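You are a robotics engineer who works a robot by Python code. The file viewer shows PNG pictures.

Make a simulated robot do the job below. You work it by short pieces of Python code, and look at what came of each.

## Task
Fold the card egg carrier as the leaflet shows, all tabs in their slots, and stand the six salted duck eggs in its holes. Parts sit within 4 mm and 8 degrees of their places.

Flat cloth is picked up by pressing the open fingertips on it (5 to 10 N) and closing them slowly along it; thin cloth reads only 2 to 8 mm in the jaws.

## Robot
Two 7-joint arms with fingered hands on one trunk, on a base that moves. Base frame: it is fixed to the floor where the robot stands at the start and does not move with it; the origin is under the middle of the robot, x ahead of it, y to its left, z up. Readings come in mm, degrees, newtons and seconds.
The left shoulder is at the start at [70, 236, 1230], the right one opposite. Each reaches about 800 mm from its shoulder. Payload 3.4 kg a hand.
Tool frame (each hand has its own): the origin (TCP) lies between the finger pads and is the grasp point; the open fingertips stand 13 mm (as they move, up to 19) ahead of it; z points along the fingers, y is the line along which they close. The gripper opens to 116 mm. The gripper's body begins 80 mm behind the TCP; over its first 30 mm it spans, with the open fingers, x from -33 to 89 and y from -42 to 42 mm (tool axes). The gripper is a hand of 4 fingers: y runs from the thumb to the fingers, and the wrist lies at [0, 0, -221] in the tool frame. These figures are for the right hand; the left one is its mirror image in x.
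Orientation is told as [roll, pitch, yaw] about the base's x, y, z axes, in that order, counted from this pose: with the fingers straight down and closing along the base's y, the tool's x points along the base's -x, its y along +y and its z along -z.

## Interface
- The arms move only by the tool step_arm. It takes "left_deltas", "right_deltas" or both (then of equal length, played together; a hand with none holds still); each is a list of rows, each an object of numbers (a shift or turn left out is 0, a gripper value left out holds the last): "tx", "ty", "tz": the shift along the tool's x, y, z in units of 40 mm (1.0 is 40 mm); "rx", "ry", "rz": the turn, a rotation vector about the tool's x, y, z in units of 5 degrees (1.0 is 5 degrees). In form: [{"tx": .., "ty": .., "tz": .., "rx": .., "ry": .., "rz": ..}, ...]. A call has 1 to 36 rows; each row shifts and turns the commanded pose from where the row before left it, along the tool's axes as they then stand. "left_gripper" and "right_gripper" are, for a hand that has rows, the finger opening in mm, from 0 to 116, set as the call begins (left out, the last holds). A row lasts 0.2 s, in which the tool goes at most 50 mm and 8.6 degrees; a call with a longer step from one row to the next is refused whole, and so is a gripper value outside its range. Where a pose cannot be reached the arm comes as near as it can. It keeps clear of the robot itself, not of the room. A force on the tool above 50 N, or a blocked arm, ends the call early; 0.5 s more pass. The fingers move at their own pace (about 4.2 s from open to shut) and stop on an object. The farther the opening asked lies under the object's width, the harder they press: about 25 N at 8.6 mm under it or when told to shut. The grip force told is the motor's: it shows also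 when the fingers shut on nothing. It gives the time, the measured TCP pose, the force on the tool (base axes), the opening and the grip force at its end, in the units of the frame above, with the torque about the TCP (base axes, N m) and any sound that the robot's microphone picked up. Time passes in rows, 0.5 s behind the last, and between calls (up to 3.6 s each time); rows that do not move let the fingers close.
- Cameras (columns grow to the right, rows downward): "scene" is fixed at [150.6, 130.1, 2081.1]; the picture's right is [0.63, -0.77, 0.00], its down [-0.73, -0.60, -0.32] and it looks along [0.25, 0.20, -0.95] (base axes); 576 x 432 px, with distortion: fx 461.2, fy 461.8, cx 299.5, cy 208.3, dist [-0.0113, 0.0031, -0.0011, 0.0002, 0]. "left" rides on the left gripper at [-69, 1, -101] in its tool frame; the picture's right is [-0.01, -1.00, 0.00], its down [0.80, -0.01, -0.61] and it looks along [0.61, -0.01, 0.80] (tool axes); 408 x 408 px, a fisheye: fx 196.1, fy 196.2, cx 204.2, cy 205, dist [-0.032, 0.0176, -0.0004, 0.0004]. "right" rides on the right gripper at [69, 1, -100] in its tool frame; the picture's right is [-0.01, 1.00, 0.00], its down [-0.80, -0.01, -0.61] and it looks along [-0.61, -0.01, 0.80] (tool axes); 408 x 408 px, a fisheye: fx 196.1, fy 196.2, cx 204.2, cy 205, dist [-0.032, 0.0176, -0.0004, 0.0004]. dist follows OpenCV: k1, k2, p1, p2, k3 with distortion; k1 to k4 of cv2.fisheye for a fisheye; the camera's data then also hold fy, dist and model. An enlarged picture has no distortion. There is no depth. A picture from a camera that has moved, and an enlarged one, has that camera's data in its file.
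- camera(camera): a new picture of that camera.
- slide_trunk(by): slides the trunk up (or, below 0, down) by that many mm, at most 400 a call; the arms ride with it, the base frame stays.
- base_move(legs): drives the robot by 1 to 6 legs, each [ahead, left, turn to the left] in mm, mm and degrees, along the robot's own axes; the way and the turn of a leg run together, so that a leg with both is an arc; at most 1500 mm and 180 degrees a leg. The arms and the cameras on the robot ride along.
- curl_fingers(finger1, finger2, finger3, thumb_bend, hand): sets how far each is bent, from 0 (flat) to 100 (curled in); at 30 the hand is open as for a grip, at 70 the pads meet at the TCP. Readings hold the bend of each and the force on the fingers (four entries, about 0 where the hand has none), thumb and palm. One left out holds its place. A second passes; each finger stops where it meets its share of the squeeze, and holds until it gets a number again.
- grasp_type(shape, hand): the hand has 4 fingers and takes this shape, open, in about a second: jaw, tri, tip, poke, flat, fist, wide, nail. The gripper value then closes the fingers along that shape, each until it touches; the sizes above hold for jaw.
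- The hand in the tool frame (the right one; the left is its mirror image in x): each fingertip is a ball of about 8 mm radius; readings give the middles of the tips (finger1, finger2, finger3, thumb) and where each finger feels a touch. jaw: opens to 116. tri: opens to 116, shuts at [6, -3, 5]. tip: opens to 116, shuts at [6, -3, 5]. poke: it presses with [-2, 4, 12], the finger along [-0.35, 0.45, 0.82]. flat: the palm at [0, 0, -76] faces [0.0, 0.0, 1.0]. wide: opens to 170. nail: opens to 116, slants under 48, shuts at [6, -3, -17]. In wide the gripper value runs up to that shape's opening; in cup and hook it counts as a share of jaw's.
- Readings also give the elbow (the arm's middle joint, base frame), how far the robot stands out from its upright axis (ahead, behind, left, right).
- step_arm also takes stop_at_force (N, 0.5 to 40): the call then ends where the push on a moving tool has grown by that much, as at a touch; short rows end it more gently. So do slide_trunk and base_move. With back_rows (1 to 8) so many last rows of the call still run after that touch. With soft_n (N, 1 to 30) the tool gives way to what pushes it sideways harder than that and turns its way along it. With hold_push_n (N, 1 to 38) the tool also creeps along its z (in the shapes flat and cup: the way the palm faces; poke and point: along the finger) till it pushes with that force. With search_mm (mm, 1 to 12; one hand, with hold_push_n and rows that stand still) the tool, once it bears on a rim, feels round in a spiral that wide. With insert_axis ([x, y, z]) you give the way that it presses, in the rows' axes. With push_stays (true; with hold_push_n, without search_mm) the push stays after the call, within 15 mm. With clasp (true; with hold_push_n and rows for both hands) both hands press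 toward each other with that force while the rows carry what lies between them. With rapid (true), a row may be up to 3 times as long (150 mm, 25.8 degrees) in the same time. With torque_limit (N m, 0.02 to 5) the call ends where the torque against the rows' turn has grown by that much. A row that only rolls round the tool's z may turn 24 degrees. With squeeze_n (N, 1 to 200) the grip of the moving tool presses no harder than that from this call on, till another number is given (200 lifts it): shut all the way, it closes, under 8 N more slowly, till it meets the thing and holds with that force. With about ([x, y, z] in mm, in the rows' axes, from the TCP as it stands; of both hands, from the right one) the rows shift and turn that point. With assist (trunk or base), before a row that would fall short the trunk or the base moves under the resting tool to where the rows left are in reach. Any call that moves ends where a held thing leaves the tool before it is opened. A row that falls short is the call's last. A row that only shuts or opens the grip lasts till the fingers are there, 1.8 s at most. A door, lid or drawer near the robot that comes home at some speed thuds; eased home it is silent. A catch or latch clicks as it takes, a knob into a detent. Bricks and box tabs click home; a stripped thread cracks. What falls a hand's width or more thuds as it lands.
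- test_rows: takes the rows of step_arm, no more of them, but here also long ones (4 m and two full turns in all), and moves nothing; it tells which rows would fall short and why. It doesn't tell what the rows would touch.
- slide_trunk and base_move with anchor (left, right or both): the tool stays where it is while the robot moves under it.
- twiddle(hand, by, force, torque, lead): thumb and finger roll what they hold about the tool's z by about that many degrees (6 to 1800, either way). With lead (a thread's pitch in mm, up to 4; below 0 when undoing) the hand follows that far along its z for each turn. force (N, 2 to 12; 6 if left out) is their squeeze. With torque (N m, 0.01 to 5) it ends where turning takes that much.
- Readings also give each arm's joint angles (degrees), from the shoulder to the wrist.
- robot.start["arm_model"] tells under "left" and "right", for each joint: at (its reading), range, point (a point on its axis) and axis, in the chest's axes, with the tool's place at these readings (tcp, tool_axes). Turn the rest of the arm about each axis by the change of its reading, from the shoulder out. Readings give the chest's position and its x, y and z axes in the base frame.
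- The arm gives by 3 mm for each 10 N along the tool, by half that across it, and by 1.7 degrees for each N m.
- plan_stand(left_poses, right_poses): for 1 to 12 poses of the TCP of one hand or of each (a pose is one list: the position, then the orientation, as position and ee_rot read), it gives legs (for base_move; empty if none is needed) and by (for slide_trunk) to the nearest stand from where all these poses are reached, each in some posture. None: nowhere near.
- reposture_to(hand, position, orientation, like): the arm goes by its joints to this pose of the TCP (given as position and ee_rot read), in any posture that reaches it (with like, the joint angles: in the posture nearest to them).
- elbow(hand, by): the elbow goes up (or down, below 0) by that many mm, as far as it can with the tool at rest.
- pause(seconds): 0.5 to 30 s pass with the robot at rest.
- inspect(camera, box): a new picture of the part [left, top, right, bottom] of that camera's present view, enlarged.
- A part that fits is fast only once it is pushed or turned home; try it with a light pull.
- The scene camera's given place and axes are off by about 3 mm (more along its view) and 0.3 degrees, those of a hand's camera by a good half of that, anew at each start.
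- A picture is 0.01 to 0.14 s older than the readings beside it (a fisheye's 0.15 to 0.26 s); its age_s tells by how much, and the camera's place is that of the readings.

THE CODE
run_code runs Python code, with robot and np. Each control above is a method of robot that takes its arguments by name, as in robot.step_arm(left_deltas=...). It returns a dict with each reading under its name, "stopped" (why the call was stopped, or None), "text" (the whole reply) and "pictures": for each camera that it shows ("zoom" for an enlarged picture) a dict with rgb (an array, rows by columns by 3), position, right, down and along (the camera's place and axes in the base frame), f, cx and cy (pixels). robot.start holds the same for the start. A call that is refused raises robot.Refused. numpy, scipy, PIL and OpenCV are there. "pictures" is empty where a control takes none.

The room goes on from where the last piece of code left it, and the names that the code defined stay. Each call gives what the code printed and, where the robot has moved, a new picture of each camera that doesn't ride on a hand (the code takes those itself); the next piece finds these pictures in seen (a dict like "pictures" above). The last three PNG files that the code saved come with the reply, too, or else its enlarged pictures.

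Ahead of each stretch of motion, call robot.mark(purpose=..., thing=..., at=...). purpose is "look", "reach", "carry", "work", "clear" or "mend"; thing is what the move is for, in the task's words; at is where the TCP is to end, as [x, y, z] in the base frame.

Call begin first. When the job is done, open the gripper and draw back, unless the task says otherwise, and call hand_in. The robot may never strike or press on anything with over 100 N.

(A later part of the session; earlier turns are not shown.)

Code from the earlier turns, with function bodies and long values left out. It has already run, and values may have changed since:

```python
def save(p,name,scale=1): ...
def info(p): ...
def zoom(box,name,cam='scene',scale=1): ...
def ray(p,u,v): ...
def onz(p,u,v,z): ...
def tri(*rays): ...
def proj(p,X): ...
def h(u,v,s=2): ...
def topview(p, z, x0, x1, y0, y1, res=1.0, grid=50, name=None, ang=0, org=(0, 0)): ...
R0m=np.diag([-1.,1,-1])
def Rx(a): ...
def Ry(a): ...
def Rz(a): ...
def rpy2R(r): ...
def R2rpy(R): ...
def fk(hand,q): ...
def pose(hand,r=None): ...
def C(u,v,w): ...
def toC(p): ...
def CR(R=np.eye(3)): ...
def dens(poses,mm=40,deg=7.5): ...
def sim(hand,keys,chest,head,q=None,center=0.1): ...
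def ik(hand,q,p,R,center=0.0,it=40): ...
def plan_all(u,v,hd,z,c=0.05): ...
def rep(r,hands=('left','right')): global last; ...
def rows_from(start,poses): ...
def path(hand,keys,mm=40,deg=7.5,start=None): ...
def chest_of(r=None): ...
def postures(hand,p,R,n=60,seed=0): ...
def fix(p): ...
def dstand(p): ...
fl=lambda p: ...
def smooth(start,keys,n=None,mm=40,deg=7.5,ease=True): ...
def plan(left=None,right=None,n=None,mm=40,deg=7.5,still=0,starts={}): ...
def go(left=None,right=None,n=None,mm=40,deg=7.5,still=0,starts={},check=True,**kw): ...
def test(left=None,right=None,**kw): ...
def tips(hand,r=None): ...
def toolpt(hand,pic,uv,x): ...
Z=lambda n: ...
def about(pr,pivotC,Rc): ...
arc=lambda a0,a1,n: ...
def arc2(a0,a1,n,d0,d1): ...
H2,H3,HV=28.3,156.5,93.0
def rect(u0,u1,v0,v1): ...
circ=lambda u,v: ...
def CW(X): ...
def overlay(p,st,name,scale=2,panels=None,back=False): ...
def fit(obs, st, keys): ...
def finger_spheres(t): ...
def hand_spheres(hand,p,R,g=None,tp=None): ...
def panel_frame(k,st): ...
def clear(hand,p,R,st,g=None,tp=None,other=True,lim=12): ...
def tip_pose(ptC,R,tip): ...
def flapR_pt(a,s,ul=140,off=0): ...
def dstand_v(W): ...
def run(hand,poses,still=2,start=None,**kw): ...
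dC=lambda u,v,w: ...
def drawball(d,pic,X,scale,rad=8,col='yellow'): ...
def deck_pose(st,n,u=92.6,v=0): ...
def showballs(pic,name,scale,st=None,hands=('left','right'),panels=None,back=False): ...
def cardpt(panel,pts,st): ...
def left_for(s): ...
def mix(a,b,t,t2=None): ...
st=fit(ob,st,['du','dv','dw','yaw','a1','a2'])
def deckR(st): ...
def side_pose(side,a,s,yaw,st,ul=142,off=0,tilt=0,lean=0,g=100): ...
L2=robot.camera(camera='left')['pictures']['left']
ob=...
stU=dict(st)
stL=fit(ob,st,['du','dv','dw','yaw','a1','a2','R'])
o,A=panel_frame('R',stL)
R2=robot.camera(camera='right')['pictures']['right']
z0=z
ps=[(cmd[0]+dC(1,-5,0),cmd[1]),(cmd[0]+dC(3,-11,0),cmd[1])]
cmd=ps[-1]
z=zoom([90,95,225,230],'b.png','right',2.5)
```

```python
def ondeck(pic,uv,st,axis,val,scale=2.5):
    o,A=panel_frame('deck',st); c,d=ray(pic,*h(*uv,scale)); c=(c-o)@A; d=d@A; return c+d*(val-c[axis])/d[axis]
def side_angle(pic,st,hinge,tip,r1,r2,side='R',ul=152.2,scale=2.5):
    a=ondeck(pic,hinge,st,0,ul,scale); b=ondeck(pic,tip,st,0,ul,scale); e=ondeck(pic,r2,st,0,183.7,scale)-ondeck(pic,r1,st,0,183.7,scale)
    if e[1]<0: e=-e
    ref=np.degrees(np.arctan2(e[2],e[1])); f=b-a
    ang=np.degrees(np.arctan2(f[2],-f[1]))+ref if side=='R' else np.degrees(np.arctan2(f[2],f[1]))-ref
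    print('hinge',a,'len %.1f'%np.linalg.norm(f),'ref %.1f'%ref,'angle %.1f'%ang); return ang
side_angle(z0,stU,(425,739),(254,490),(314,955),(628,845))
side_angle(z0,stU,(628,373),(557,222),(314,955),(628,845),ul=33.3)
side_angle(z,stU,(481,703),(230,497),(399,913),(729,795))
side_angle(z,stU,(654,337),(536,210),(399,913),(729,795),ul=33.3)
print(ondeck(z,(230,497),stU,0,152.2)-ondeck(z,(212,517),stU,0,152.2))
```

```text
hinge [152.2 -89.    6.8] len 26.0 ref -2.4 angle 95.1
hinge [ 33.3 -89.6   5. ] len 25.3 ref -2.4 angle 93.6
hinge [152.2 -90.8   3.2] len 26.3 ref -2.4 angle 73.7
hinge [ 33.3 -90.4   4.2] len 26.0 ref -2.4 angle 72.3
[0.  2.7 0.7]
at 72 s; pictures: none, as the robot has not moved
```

```python
ps=[side_pose('R',a,s,y_,stU,off=o_,lean=-2) for a,s,y_,o_ in [(88,21,25,-3),(102,21.5,25,-4),(114,21.5,25,-4),(124,22,24,-4),(130,22,23.5,-3.5)]]
r=run('right',ps,still=2,start=cmd); cmd=ps[-1]
z0=zoom([90,110,235,255],'a.png','right',2.5)
s5=fix(zoom([150,80,220,145],'c.png','scene',2))
```

```text
t 73.7 stopped: None
left C [12.1 13.9 89.7] base [466.7 857.6 941.7] rpyC [ -1.2  84.7 179.5] F_C [1.7 3.7 3.5] M [-0.09, 0.04, -0.17] grip 74.5 25.1 ff [26.9, 30.9, 33.5, 0.0, 30.3, 0.1] q [12.9, 20.7, -78.4, 86.9, -77.4, -61.0, 19.9]
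right C [ 29.3 -25.7 148.1] base [ 489.5  821.  1000.1] rpyC [ -0.6   0.1 -21.2] F_C [ 0.7 -4.6 -0.2] M [-0.01, 0.02, 0.11] grip 99.0 0.1 ff [0.1, 0.0, 0.0, 0.0, 3.4, 0.0] q [51.1, 17.2, -64.8, 89.7, 52.6, -99.7, 4.1]
  * left_mean force [0.61, 3.8, 3.3]
  * left_touch [[-15.7, 43.2, -1.8], [14.7, 44.1, -3.2], [14.5, -43.4, -3.2], [-16.7, -42.6, -1.5]]
  * right_mean force [0.06, -4.37, 0.17]
  * right_touch [None, None, None, [16.8, -51.3, 0.0]]
  * right joints allow a turn about the tool's z of [190.0, -180.0]
at 74 s; pictures: scene, a.png, c.png
```

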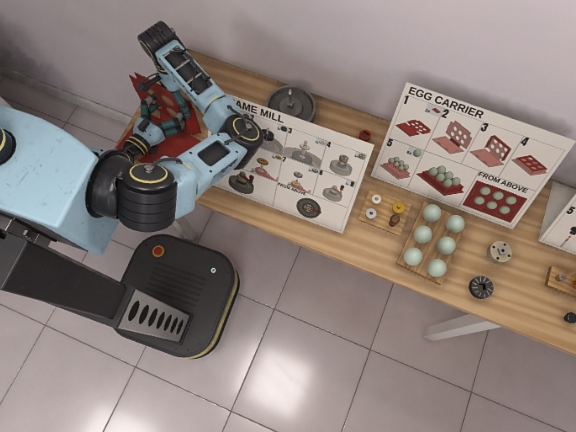

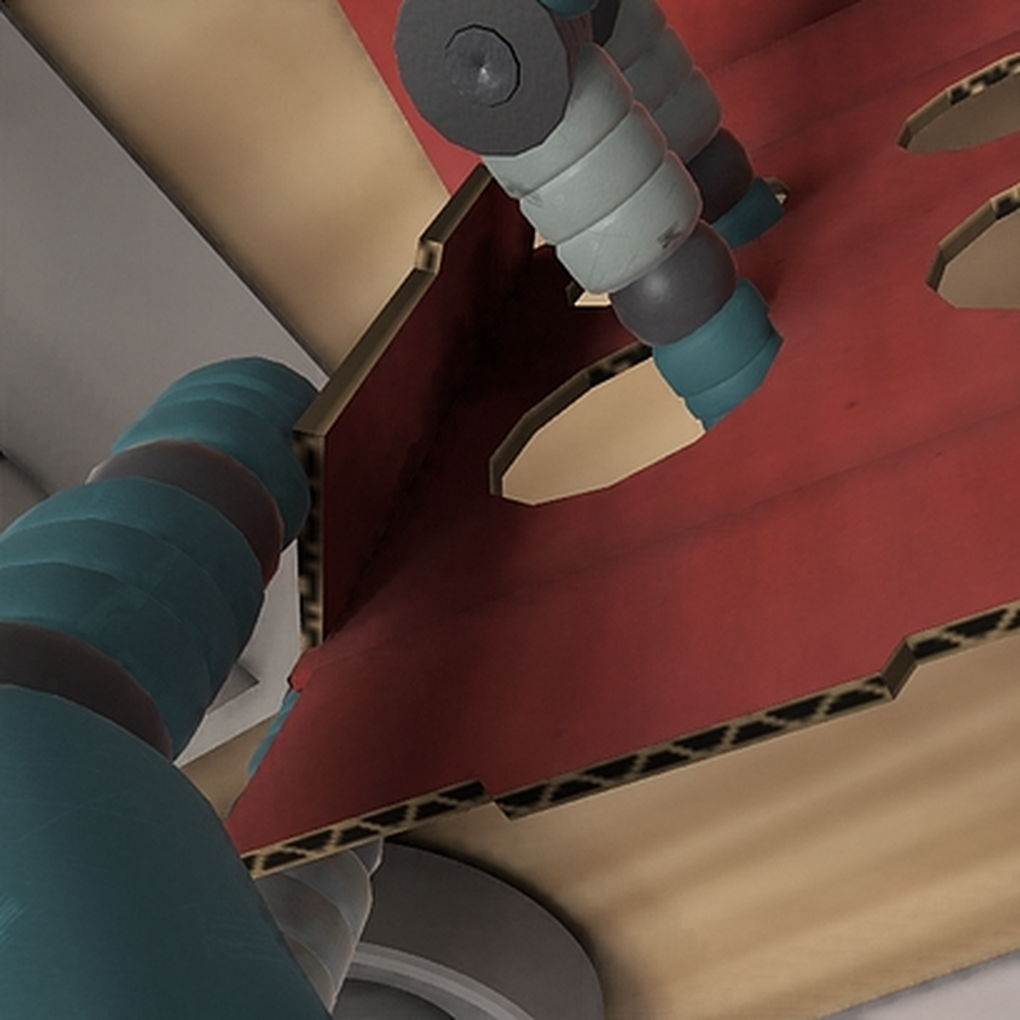

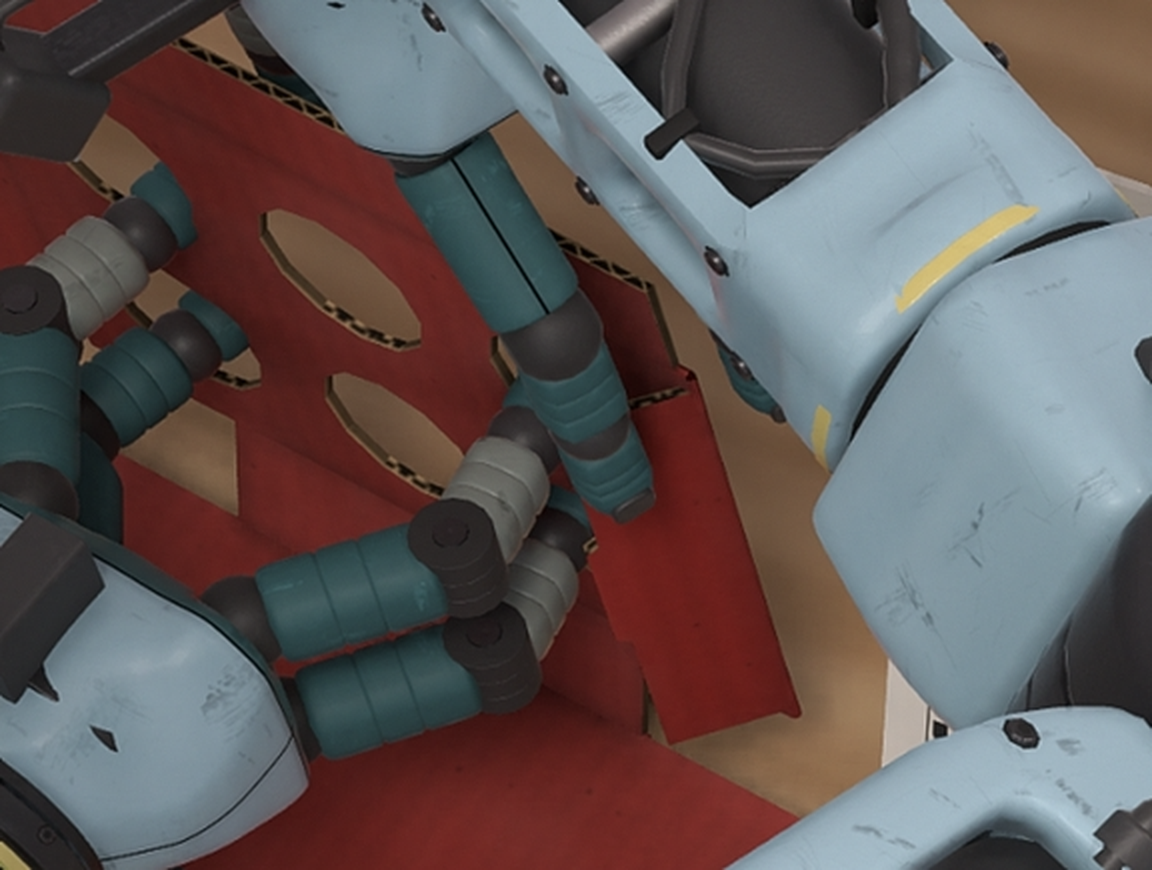

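```python
side_angle(z0,stU,(323,641),(326,433),(497,798),(880,675))
ps=[side_pose('R',a,s,y_,stU,off=o_,lean=-2) for a,s,y_,o_ in [(112,21,25,-1),(96,20,25,0),(84,19,25,3)]]
r=run('right',ps,still=2,start=cmd); cmd=ps[-1]
z=zoom([90,95,225,230],'b.png','right',2.5)
```

```text
hinge [152.2 -88.6   0.9] len 25.1 ref -1.2 angle 128.9
t 75.4 stopped: None
left C [11.5 13.1 89.9] base [466.2 856.7 941.9] rpyC [  -0.6   84.6 -179.9] F_C [-0.5  1.1  3.4] M [-0.14, 0.12, -0.01] grip 74.4 25.0 ff [27.5, 31.6, 32.6, 0.0, 29.6, 0.0] q [12.8, 20.5, -78.3, 86.8, -77.3, -61.3, 19.7]
right C [ 35.2 -49.8 146.7] base [498.9 798.  998.7] rpyC [ -0.6   0.2 -22.6] F_C [ 0.   0.  -0.8] M [0.02, 0.03, 0.03] grip 98.3 0.0 ff [0.0, 0.1, 0.0, 0.0, 0.2, 0.0] q [49.8, 21.5, -63.4, 92.8, 53.2, -99.6, 4.0]
  * left_mean force [0.34, 1.61, 3.88]
  * left_touch [[-14.9, 43.2, -2.4], [15.2, 43.6, -3.6], [14.7, -44.0, -3.4], [-16.1, -41.8, -3.3]]
  * right_mean force [-0.18, -0.5, -0.2]
  * right joints allow a turn about the tool's z of [190.0, -180.0]
at 75 s; pictures: scene, b.png
```

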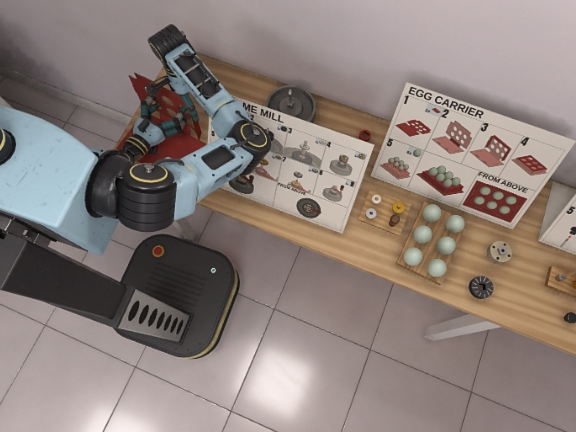

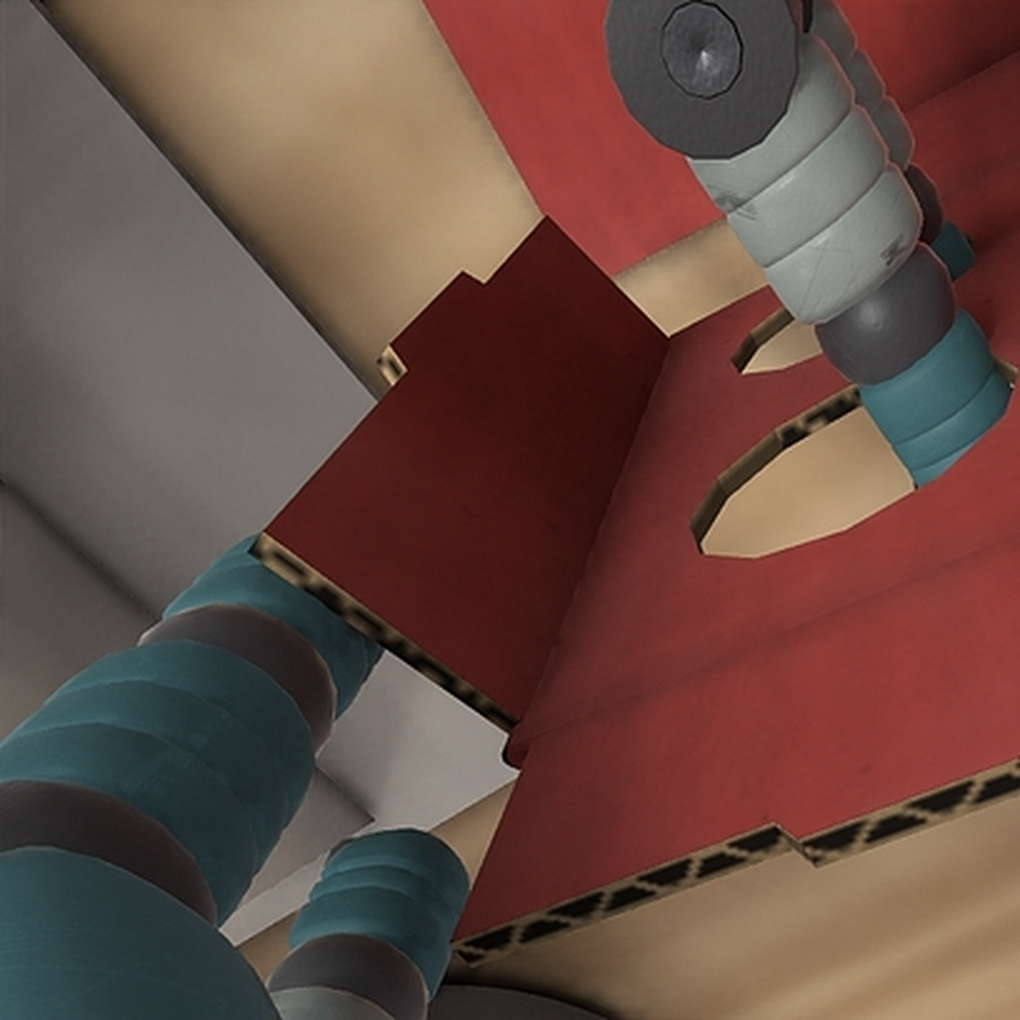

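```python
side_angle(z,stU,(521,724),(263,532),(451,944),(776,823))
ps=[side_pose('R',a,s,y_,stU,off=o_,lean=-2) for a,s,y_,o_ in [(95,21,25,-1),(112,21.5,25,-2.5),(128,22,23.5,-3.5),(140,22.5,21.5,-4),(150,23,20,-4.5),(158,23,18.5,-5)]]
r=run('right',ps,still=2,start=cmd); cmd=ps[-1]
z0=zoom([85,110,230,255],'a.png','right',2.5)
L2=robot.camera(camera='left')['pictures']['left']
zl=zoom([25,95,135,205],'b.png','left',2.5)
s5=fix(zoom([150,80,220,145],'c.png','scene',2))
```

```text
hinge [152.2 -90.8   0.8] len 26.5 ref -0.7 angle 71.6
t 77.6 stopped: None
left C [11.4 14.  89.2] base [466.  857.6 941.2] rpyC [  -0.7   84.6 -179.7] F_C [1.6 2.2 3.4] M [-0.17, 0.15, 0.06] grip 74.5 25.4 ff [27.6, 31.6, 32.8, 0.1, 30.0, 0.0] q [12.8, 20.5, -78.2, 86.8, -77.2, -61.2, 19.6]
right C [ 32.9  -9.7 146. ] base [490.7 837.3 998. ] rpyC [ -0.6   0.1 -16.6] F_C [-2.3 -3.  -0.5] M [0.01, -0.01, -0.01] grip 99.2 0.0 ff [0.0, 0.0, 0.0, 0.0, 2.7, 0.0] q [52.4, 14.3, -65.8, 86.1, 52.5, -98.9, -0.5]
  * left_mean force [2.06, 2.6, 3.02]
  * left_touch [[-14.3, 43.2, -3.1], [15.7, 44.5, -2.5], [15.1, -44.4, -2.9], [-16.1, -42.8, -2.9]]
  * right_mean force [-0.93, -2.92, -0.05]
  * right_touch [None, None, None, [13.8, -53.8, 1.9]]
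  * right joints allow a turn about the tool's z of [200.0, -180.0]
at 78 s; pictures: scene, a.png, b.png, c.png
```

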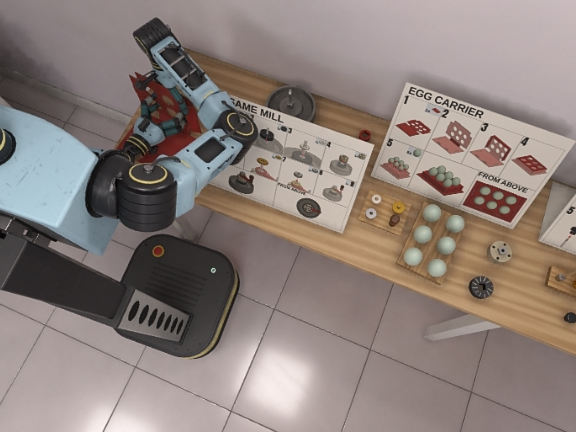

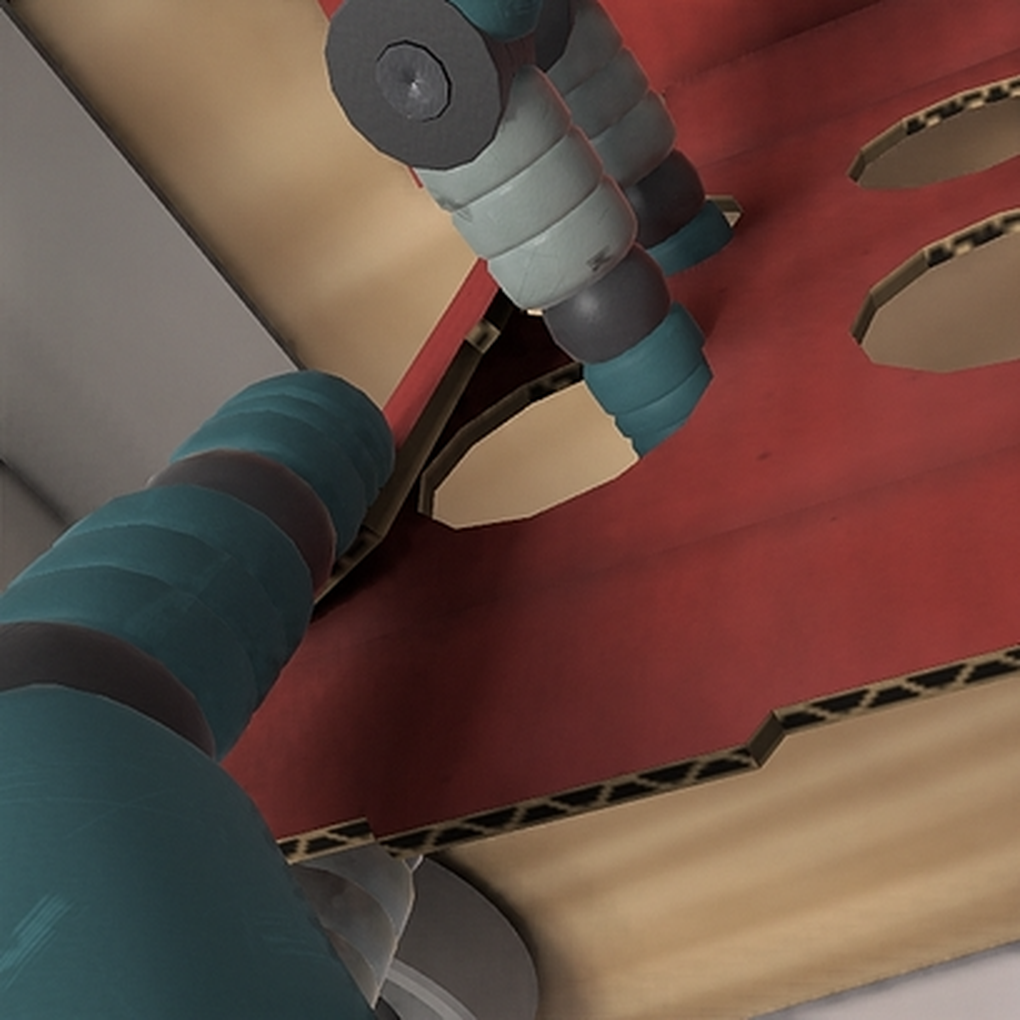

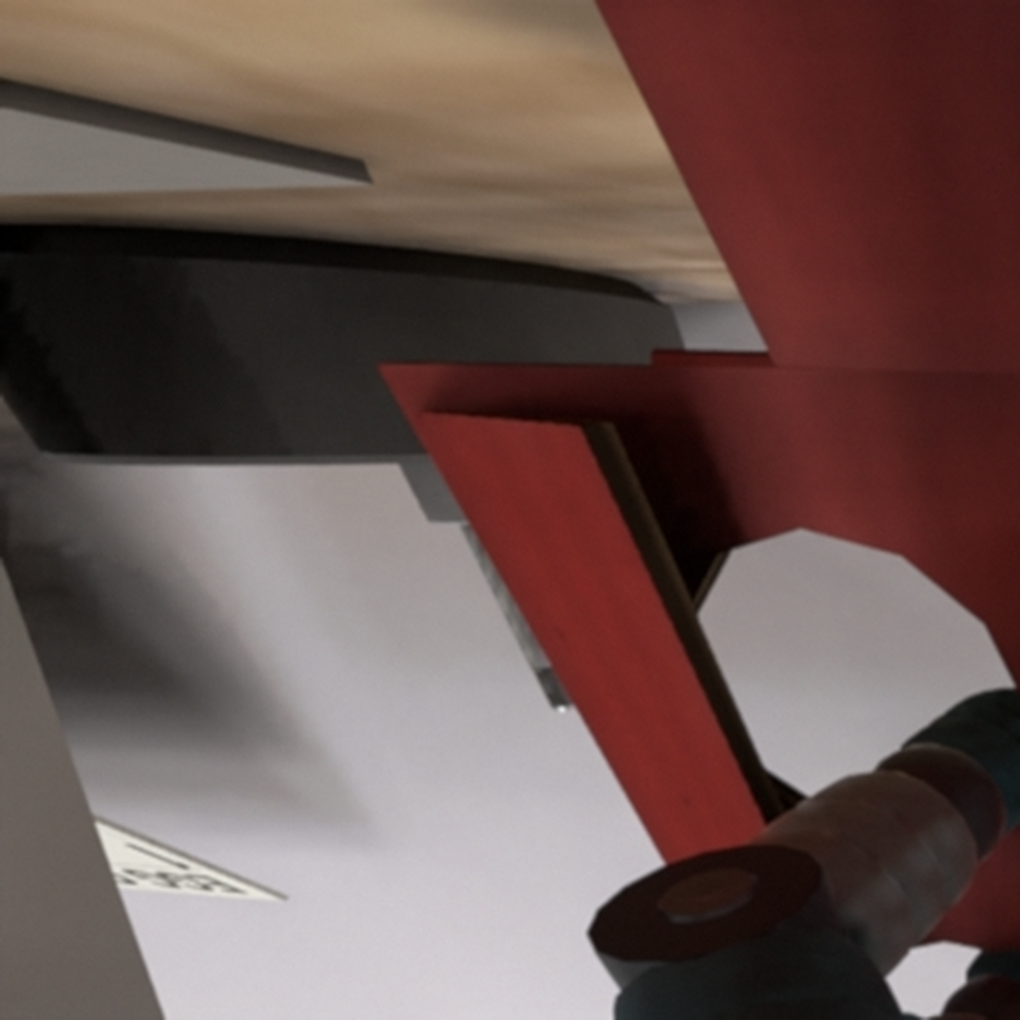

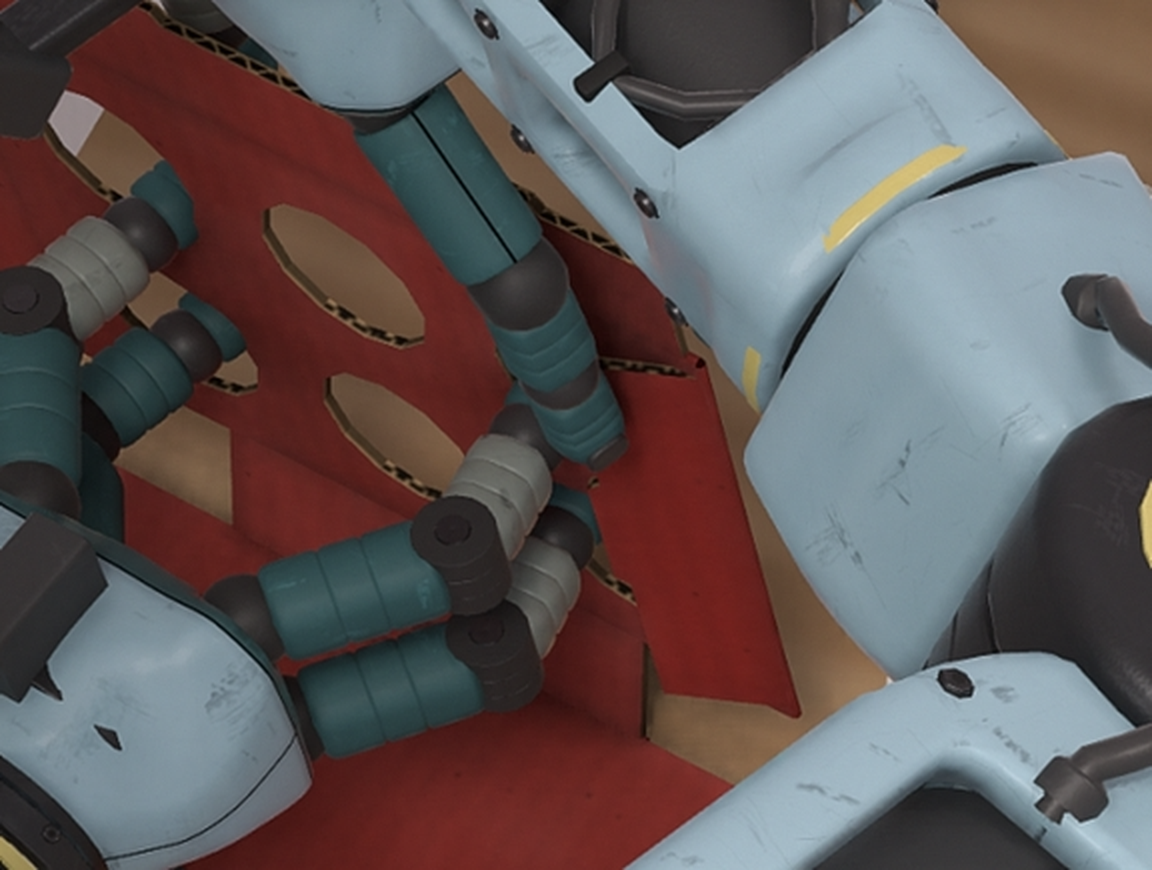

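```python
side_angle(z0,stU,(316,602),(380,539),(376,837),(745,745))
ps=[side_pose('R',a,s,y_,stU,off=o_,lean=-2) for a,s,y_,o_ in [(142,22,21,-2),(122,21,24,-1),(104,20,25,0),(88,19,25,3)]]
r=run('right',ps,still=2,start=cmd); cmd=ps[-1]
z=zoom([90,95,225,230],'b.png','right',2.5)
```

```text
hinge [152.2 -76.5   1.2] len 11.6 ref -0.9 angle 157.1
t 79.4 stopped: None
left C [11.4 13.1 89.5] base [466.1 856.7 941.5] rpyC [  -0.6   84.6 -179.7] F_C [0.4 0.7 3.5] M [-0.16, 0.11, 0.01] grip 74.5 25.8 ff [28.0, 31.5, 32.1, 0.0, 29.2, 0.0] q [12.8, 20.5, -78.3, 86.8, -77.3, -61.3, 19.7]
right C [ 32.9 -47.7 145.1] base [496.3 799.7 997.1] rpyC [ -0.6   0.2 -22.8] F_C [ 1.3 -0.3  0.3] M [0.0, -0.02, 0.01] grip 98.2 0.1 ff [0.1, 0.0, 0.0, 0.1, 0.0, 0.0] q [49.5, 21.1, -63.3, 92.8, 52.8, -99.9, 4.3]
  * left_mean force [0.08, 0.92, 3.41]
  * left_touch [[-15.3, 42.9, -2.7], [14.6, 44.6, -3.0], [15.4, -44.1, -4.6], [-15.9, -42.1, -3.6]]
  * right_mean force [-0.07, -0.34, -0.08]
  * right joints allow a turn about the tool's z of [190.0, -180.0]
at 79 s; pictures: scene, b.png
```

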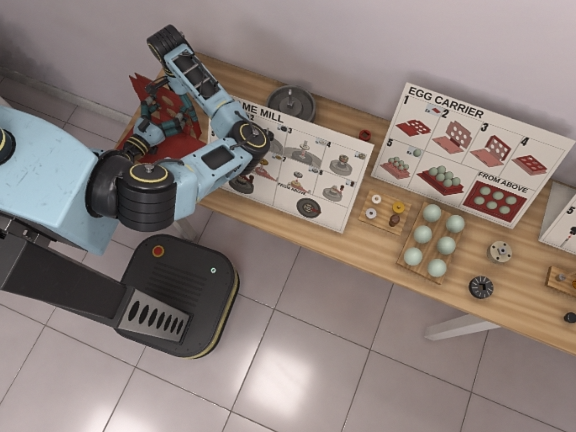

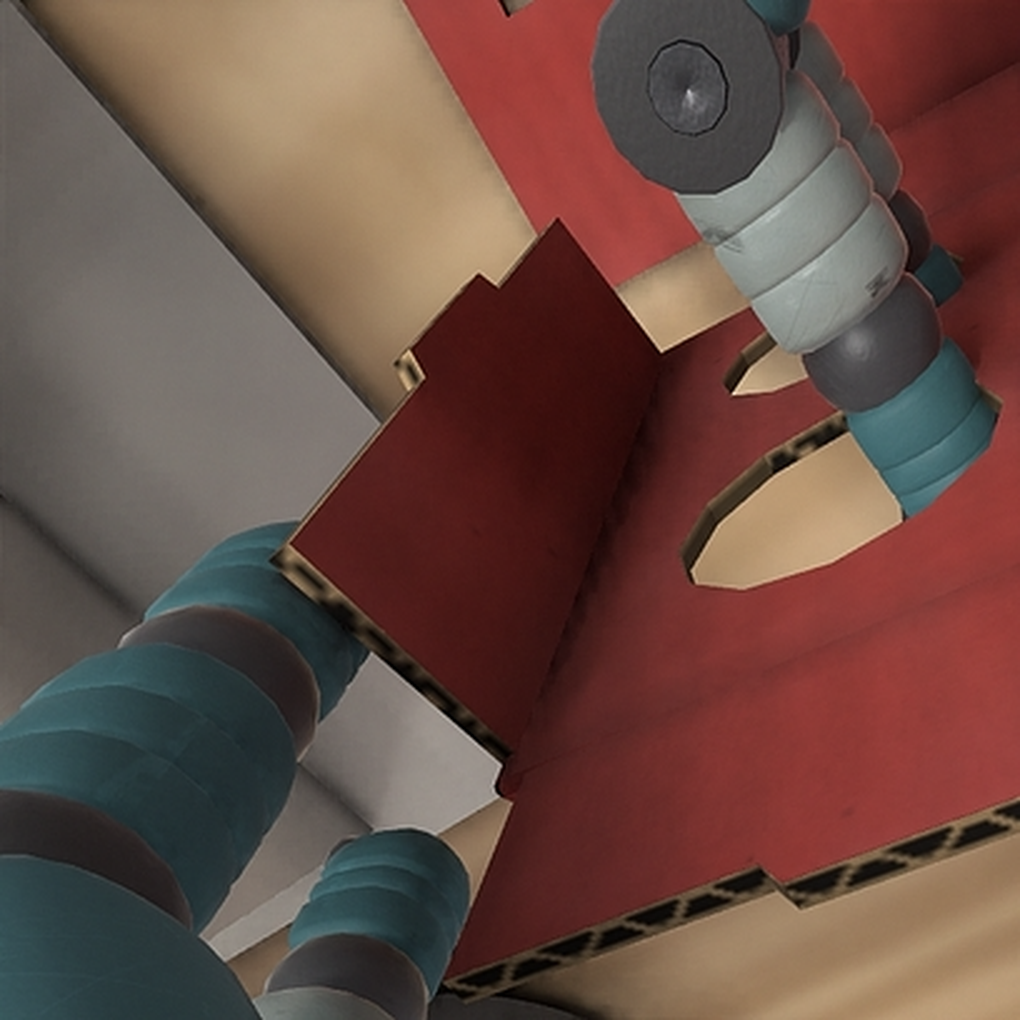

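```python
aR=side_angle(z,stU,(515,753),(291,545),(442,981),(762,867)); side_angle(z,stU,(662,353),(556,219),(442,981),(762,867),ul=33.3)
o,A=panel_frame('deck',stU); t=(C(*tips('right')[3])-o)@A; a=ondeck(z,(515,753),stU,0,152.2); b=ondeck(z,(291,545),stU,0,152.2); e=(b-a)/np.linalg.norm(b-a); print('thumb gap',abs(np.cross(e,t-a)[0])-2.8-8)
ps=[side_pose('R',a,s,y_,stU,off=o_,lean=l_) for a,s,y_,o_,l_ in [(100,21,25,-1,-2),(120,21.5,24,-2.5,-2),(140,22.5,21.5,-3.5,-2),(155,23,19,-4.5,-2.5),(166,23,17,-5,-3),(174,23,15.5,-5.5,-4)]]
r=run('right',ps,still=3,start=cmd); cmd=ps[-1]
z0=zoom([85,110,230,255],'a.png','right',2.5)
zl=zoom([25,95,135,205],'b.png','left',2.5)
s5=fix(zoom([150,80,220,145],'c.png','scene',2))
```

```text
hinge [152.2 -91.5  -0.9] len 26.3 ref -1.2 angle 79.7
hinge [ 33.3 -91.7   3.1] len 25.8 ref -1.2 angle 78.8
thumb gap 1.5656491441855636
t 81.8 stopped: None
left C [11.7 15.1 89. ] base [466.1 858.7 941. ] rpyC [  -0.4   84.5 -179.6] F_C [2.4 1.6 2.9] M [-0.16, 0.14, 0.06] grip 74.9 24.9 ff [28.0, 31.6, 32.8, 0.0, 29.8, 0.0] q [12.8, 20.4, -78.2, 86.8, -77.1, -61.3, 19.6]
right C [ 35.   -4.5 146.4] base [492.1 842.8 998.4] rpyC [  0.   -1.4 -13.5] F_C [-2.8 -3.6  0.5] M [-0.05, 0.0, -0.06] grip 98.9 0.0 ff [0.0, 0.0, 0.0, 0.1, 2.5, 0.0] q [52.8, 13.6, -66.6, 86.1, 51.2, -98.2, -2.8]
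  * left_mean force [2.41, 2.49, 2.16]
  * left_touch [[-15.0, 43.1, -2.2], [14.8, 43.3, -2.1], [14.9, -44.5, -2.7], [-15.8, -42.6, -2.4]]
  * right_mean force [-1.54, -2.47, 0.1]
  * right_touch [None, None, None, [13.3, -55.8, 5.2]]
  * right joints allow a turn about the tool's z of [200.0, -180.0]
at 82 s; pictures: scene, a.png, b.png, c.png
```

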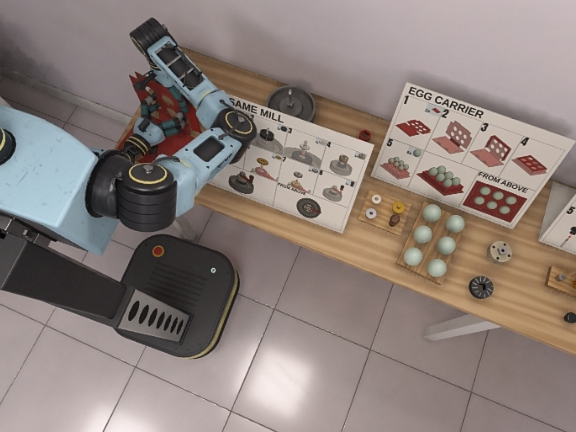

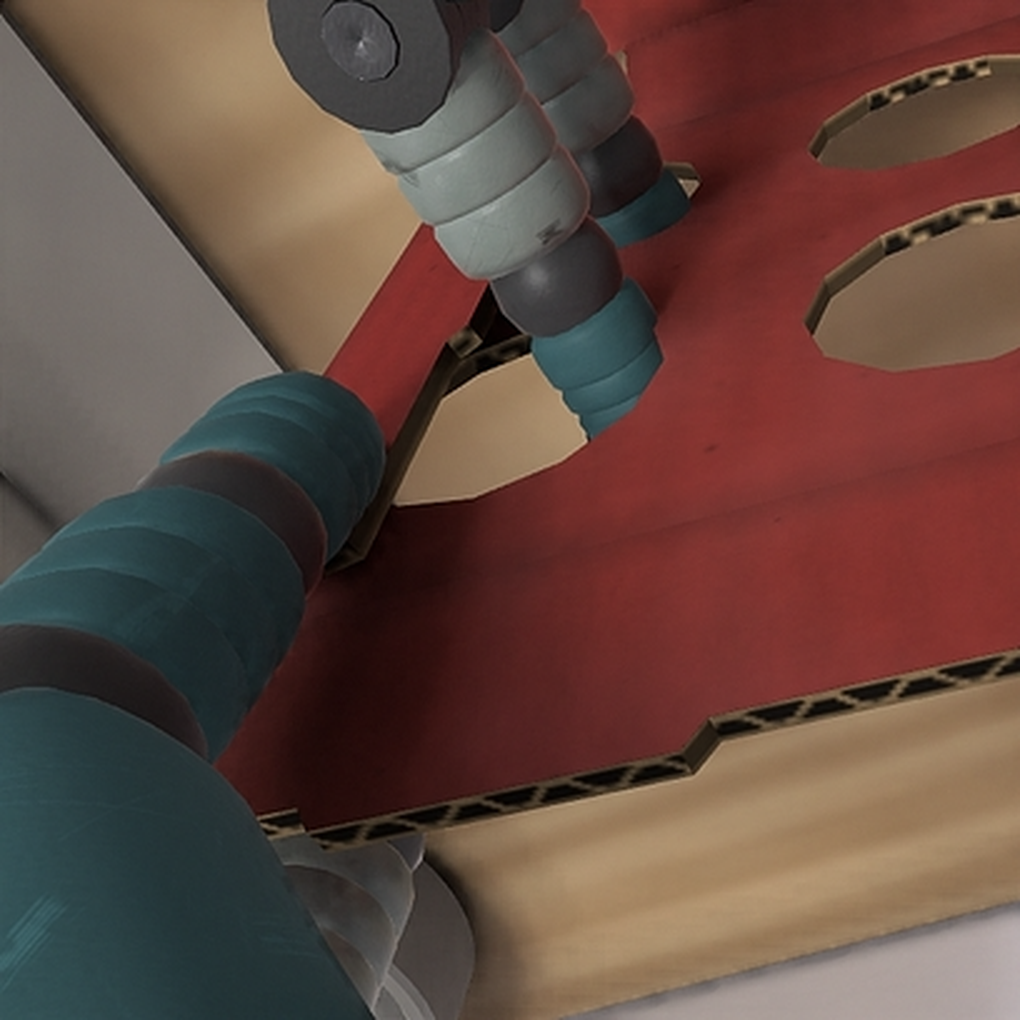

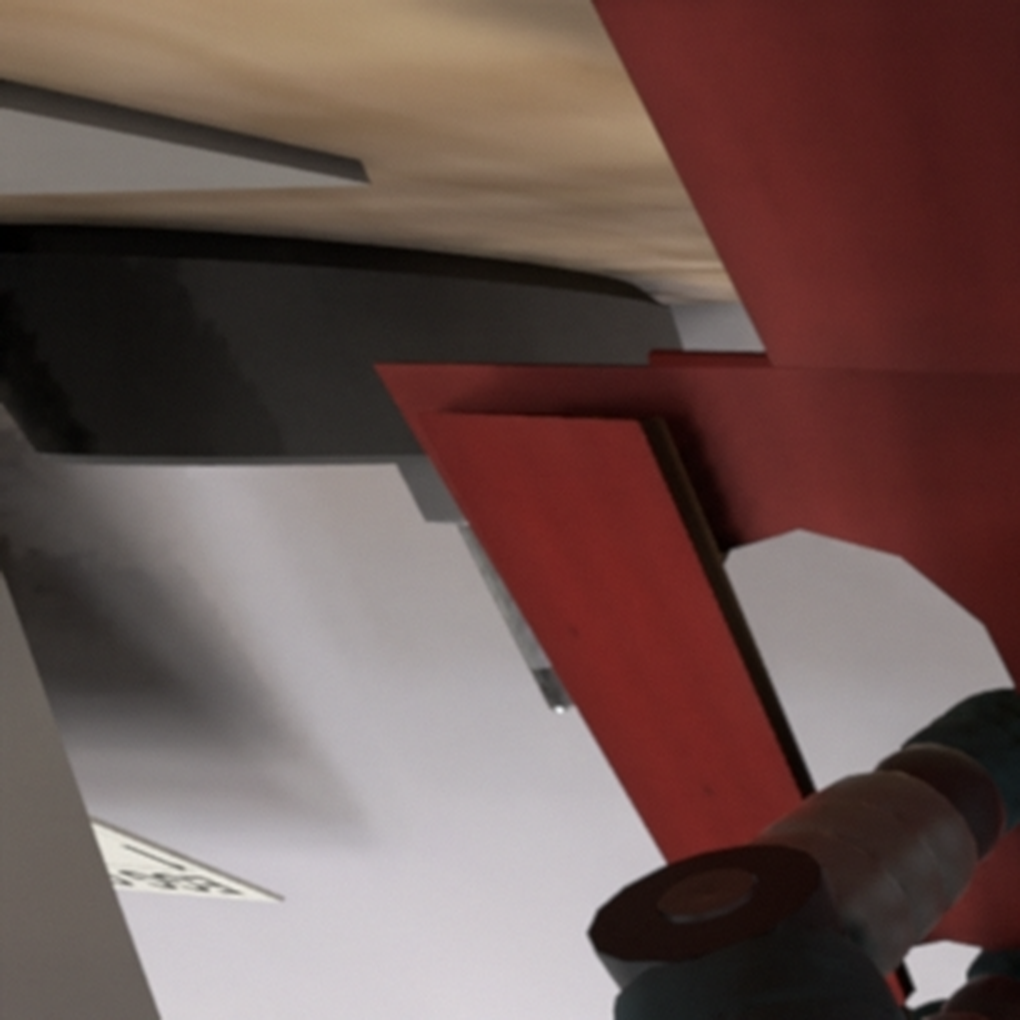

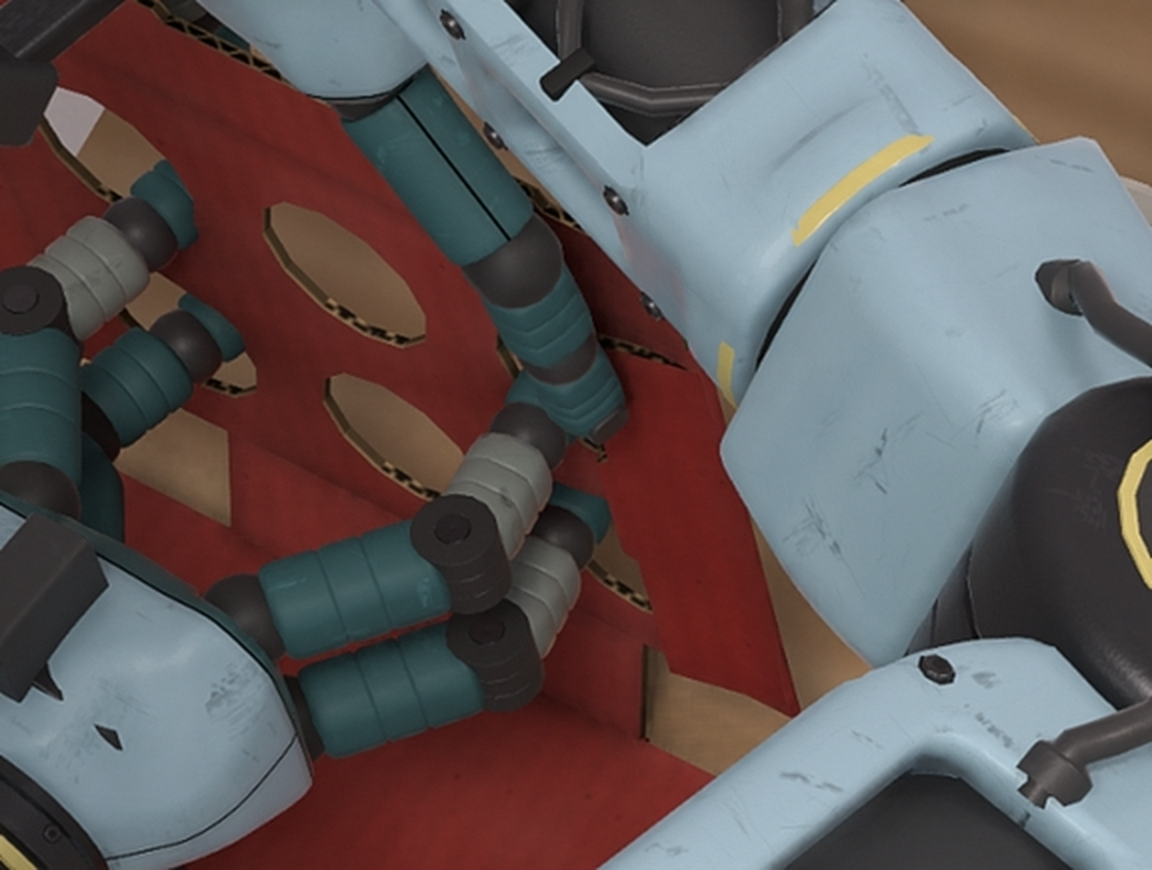

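```python
side_angle(zl,stU,(430,413),(639,422),(375,365),(648,366),ul=33.3) 
a=ondeck(s5,(793,716),stU,0,33.3,2); b=ondeck(s5,(670,673),stU,0,33.3,2); print(np.degrees(np.arctan2((b-a)[2],-(b-a)[1])))
ps=[side_pose('R',a,s,y_,stU,off=o_,lean=l_) for a,s,y_,o_,l_ in [(177,23,15,-6.5,-4),(177,23,15,-6.5,-4),(162,22.5,18,-3,-3),(142,22,21,-2,-2),(122,21,24,-1,-2),(104,20,25,0,-2),(90,19,25,3,-2)]]
r=run('right',ps,still=1,start=cmd); cmd=ps[-1]
z=zoom([90,95,225,230],'b.png','right',2.5)
```

```text
hinge [ 33.3 -91.    0.1] len 31.6 ref -36.2 angle 123.4
171.96328464557274
t 84.0 stopped: None
left C [10.5 14.3 90.5] base [465.1 857.8 942.5] rpyC [  -0.3   84.6 -179.5] F_C [0.6 0.6 3.2] M [-0.15, 0.11, 0.04] grip 74.9 24.7 ff [28.1, 31.6, 31.7, 0.0, 29.4, 0.0] q [12.8, 20.3, -78.4, 86.5, -77.4, -61.3, 19.9]
right C [ 32.2 -47.2 148.1] base [ 495.6  800.1 1000.1] rpyC [ -0.4   0.2 -23. ] F_C [-0.2 -0.3 -0.1] M [0.02, 0.0, 0.0] grip 98.7 0.0 ff [0.1, 0.0, 0.0, 0.0, 0.0, 0.0] q [50.1, 21.1, -64.0, 92.7, 53.2, -99.4, 4.9]
  * left_touch [[-14.8, 42.7, -1.8], [15.3, 43.3, -1.3], [15.5, -44.1, -4.3], [-15.8, -41.7, -2.8]]
  * right joints allow a turn about the tool's z of [190.0, -180.0]
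at 84 s; pictures: scene, b.png
```

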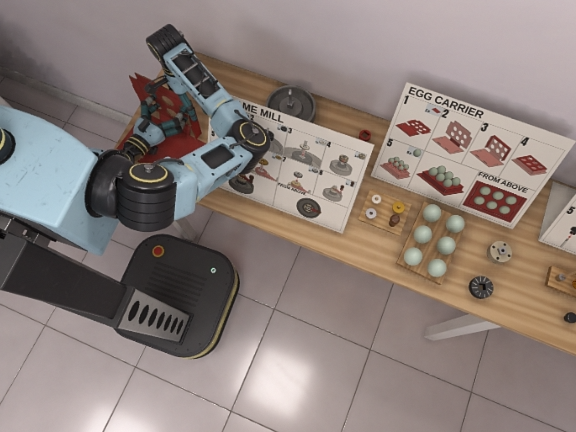

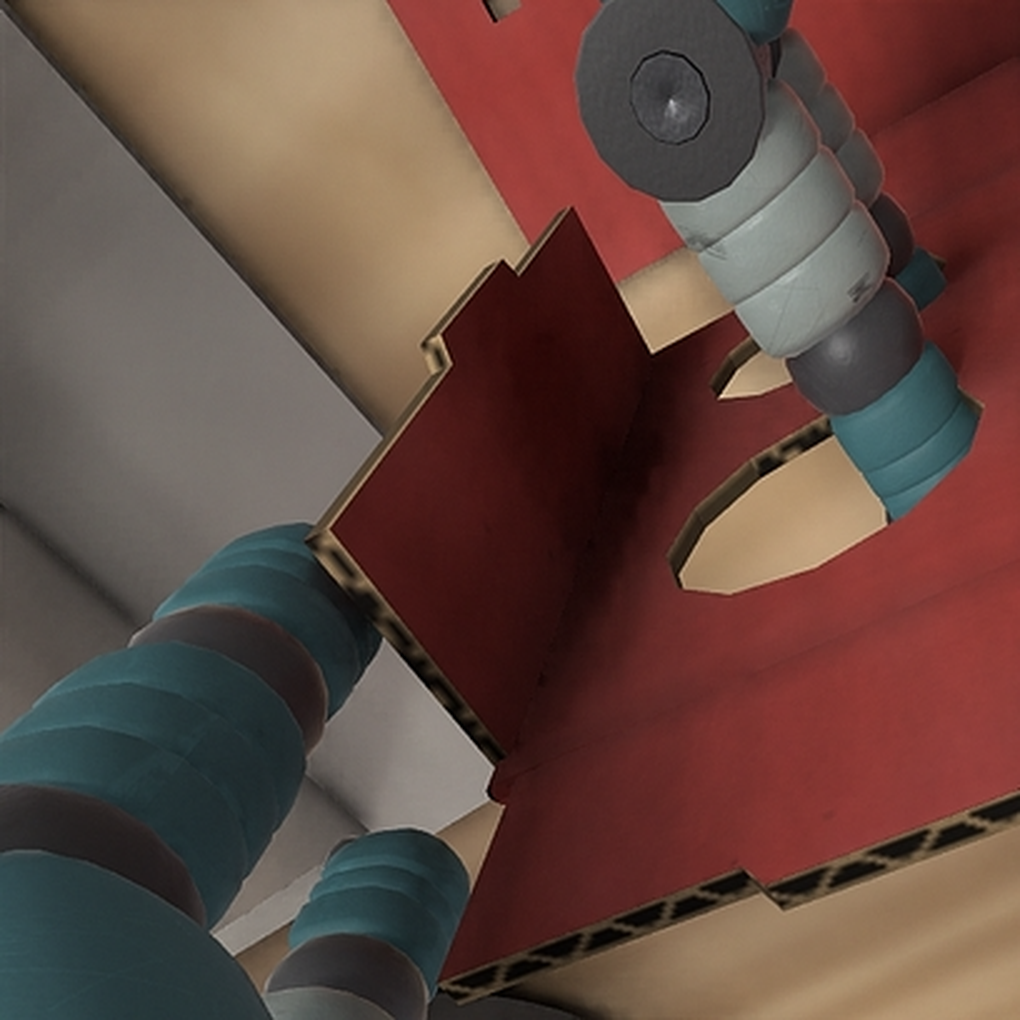

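```python
aR=side_angle(z,stU,(506,753),(329,530),(438,984),(745,870)); side_angle(z,stU,(653,353),(572,207),(438,984),(745,870),ul=33.3)
stU['R']=aR
LSEQ=[(0,24,22,0,-2),(12,24,23,-3,-2),(25,23,24,-5,-2),(40,22,25,-6,-2),(55,21.5,25,-5,-2),(70,21,25,-4.5,-2),(86,20.5,25,-4,-2),(102,21,25,-4,-2),(120,21.5,24,-3.5,-2),(138,22.5,22,-4,-2),(154,23,19,-4.5,-2.5),(166,23,17,-5,-3),(174,23,15.5,-5.5,-4)]
for tilt in (0,5,10,15):
    s0=side_pose('L',0,24,22,stU,off=6,lean=-2,tilt=tilt)
    via=side_pose('R',0,14,22,stU,off=8,lean=-2)
    mid=((via[0]+s0[0])/2+dC(-12,0,0),deckR(stU)@Ry(-2)@Rx(tilt/2)@R0m)
    ps=smooth(cmd,[via,mid,s0],None,mm=30)
    ps2=[side_pose('L',a,s,y_,stU,off=o_,lean=l_,tilt=tilt) for a,s,y_,o_,l_ in LSEQ]
    print(tilt,len(ps),robot.test_rows(right_deltas=rows_from(cmd,ps+ps2))['text'].split('\n')[0])
    print('  way',min(min([v[0] for v in clear('right',p,R,stU,100).values()]+[99]) for p,R in ps))
    print('  fold',[(a,{k:v for k,v in clear('right',*side_pose('L',a,s,y_,stU,lean=l_,tilt=tilt),{**stU,'L':a},100).items() if v[0]<4}) for a,s,y_,o_,l_ in LSEQ])
```

```text
hinge [152.2 -90.    0.6] len 25.4 ref -0.8 angle 90.8
hinge [ 33.3 -90.    5. ] len 25.1 ref -0.8 angle 90.3
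0 8 every row is in reach
  way 5.7
  fold [(0, {'L': (-0.3, 'f0d')}), (12, {'L': (-0.3, 'f0d')}), (25, {'L': (-0.4, 'f0d')}), (40, {'L': (-0.4, 'f0d')}), (55, {'L': (-0.4, 'f0d')}), (70, {'L': (-0.4, 'f0d')}), (86, {'L': (-0.4, 'f0d')}), (102, {'L': (-0.3, 'f0d')}), (120, {'L': (-0.2, 'f0d')}), (138, {'deck': (2.2, 'f1d'), 'L': (-0.1, 'f0d'), 'T': (1.2, 'f1d')}), (154, {'L': (-0.0, 'f0tip'), 'T': (2.9, 'f1d')}), (166, {'L': (0.0, 'f0tip'), 'T': (3.4, 'f3d')}), (174, {'L': (0.0, 'f0tip'), 'T': (2.7, 'f3d')})]
5 8 every row is in reach
  way 5.7
  fold [(0, {'L': (-0.3, 'f0d')}), (12, {'L': (-0.5, 'f0d')}), (25, {'L': (-0.7, 'f0d')}), (40, {'L': (-0.9, 'f0d')}), (55, {'L': (-1.1, 'f0d')}), (70, {'L': (-1.2, 'f0d')}), (86, {'L': (-1.2, 'f0d')}), (102, {'L': (-1.1, 'f0d')}), (120, {'L': (-0.9, 'f0d')}), (138, {'deck': (1.9, 'f1d'), 'L': (-0.7, 'f0d'), 'T': (-0.4, 'f1d')}), (154, {'L': (-0.3, 'f0d'), 'T': (1.6, 'f3p')}), (166, {'L': (0.0, 'f0tip'), 'T': (1.4, 'f3p')}), (174, {'L': (0.0, 'f0tip'), 'T': (0.9, 'f3p')})]
10 8 every row is in reach
  way 5.2
  fold [(0, {'L': (-0.3, 'f0d')}), (12, {'L': (-0.7, 'f0d')}), (25, {'L': (-1.0, 'f0d')}), (40, {'L': (-1.4, 'f0d')}), (55, {'L': (-1.8, 'f0d')}), (70, {'L': (-2.0, 'f0d')}), (86, {'L': (-2.1, 'f0d')}), (102, {'L': (-2.0, 'f0d')}), (120, {'L': (-1.7, 'f0d'), 'T': (1.4, 'f1d')}), (138, {'deck': (1.7, 'f1d'), 'L': (-1.2, 'f0d'), 'T': (-0.7, 'f1d')}), (154, {'L': (-0.6, 'f0d'), 'T': (-0.6, 'f3p')}), (166, {'L': (-0.2, 'f0d'), 'T': (-0.7, 'f3p'), 'other': (3.3, 'f3tip')}), (174, {'L': (0.0, 'f0tip'), 'T': (-1.2, 'f3p'), 'other': (2.4, 'f3tip')})]
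15 8 every row is in reach
  way 4.8
  fold [(0, {'L': (-0.3, 'f0d'), 'T': (3.4, 'f0p')}), (12, {'L': (-0.8, 'f0d'), 'T': (2.1, 'f0p')}), (25, {'L': (-1.5, 'f0d'), 'T': (1.5, 'f0p')}), (40, {'L': (-2.2, 'f0d'), 'T': (1.6, 'f0p')}), (55, {'L': (-2.8, 'f0d'), 'T': (3.8, 'f0p')}), (70, {'L': (-3.1, 'f0d')}), (86, {'L': (-3.2, 'f0d')}), (102, {'L': (-3.1, 'f0d')}), (120, {'L': (-2.7, 'f0d'), 'T': (-0.9, 'f1d')}), (138, {'deck': (1.6, 'f1d'), 'L': (-1.9, 'f0d'), 'T': (-0.7, 'f1d')}), (154, {'L': (-1.0, 'f0d'), 'T': (-2.2, 'f3p'), 'other': (3.7, 'f3tip')}), (166, {'L': (-0.4, 'f0d'), 'T': (-2.1, 'f3p'), 'other': (-0.2, 'f3tip')}), (174, {'L': (0.0, 'f0tip'), 'T': (-2.5, 'f3p'), 'other': (-1.8, 'f3tip')})]
at 84 s; pictures: scene
```

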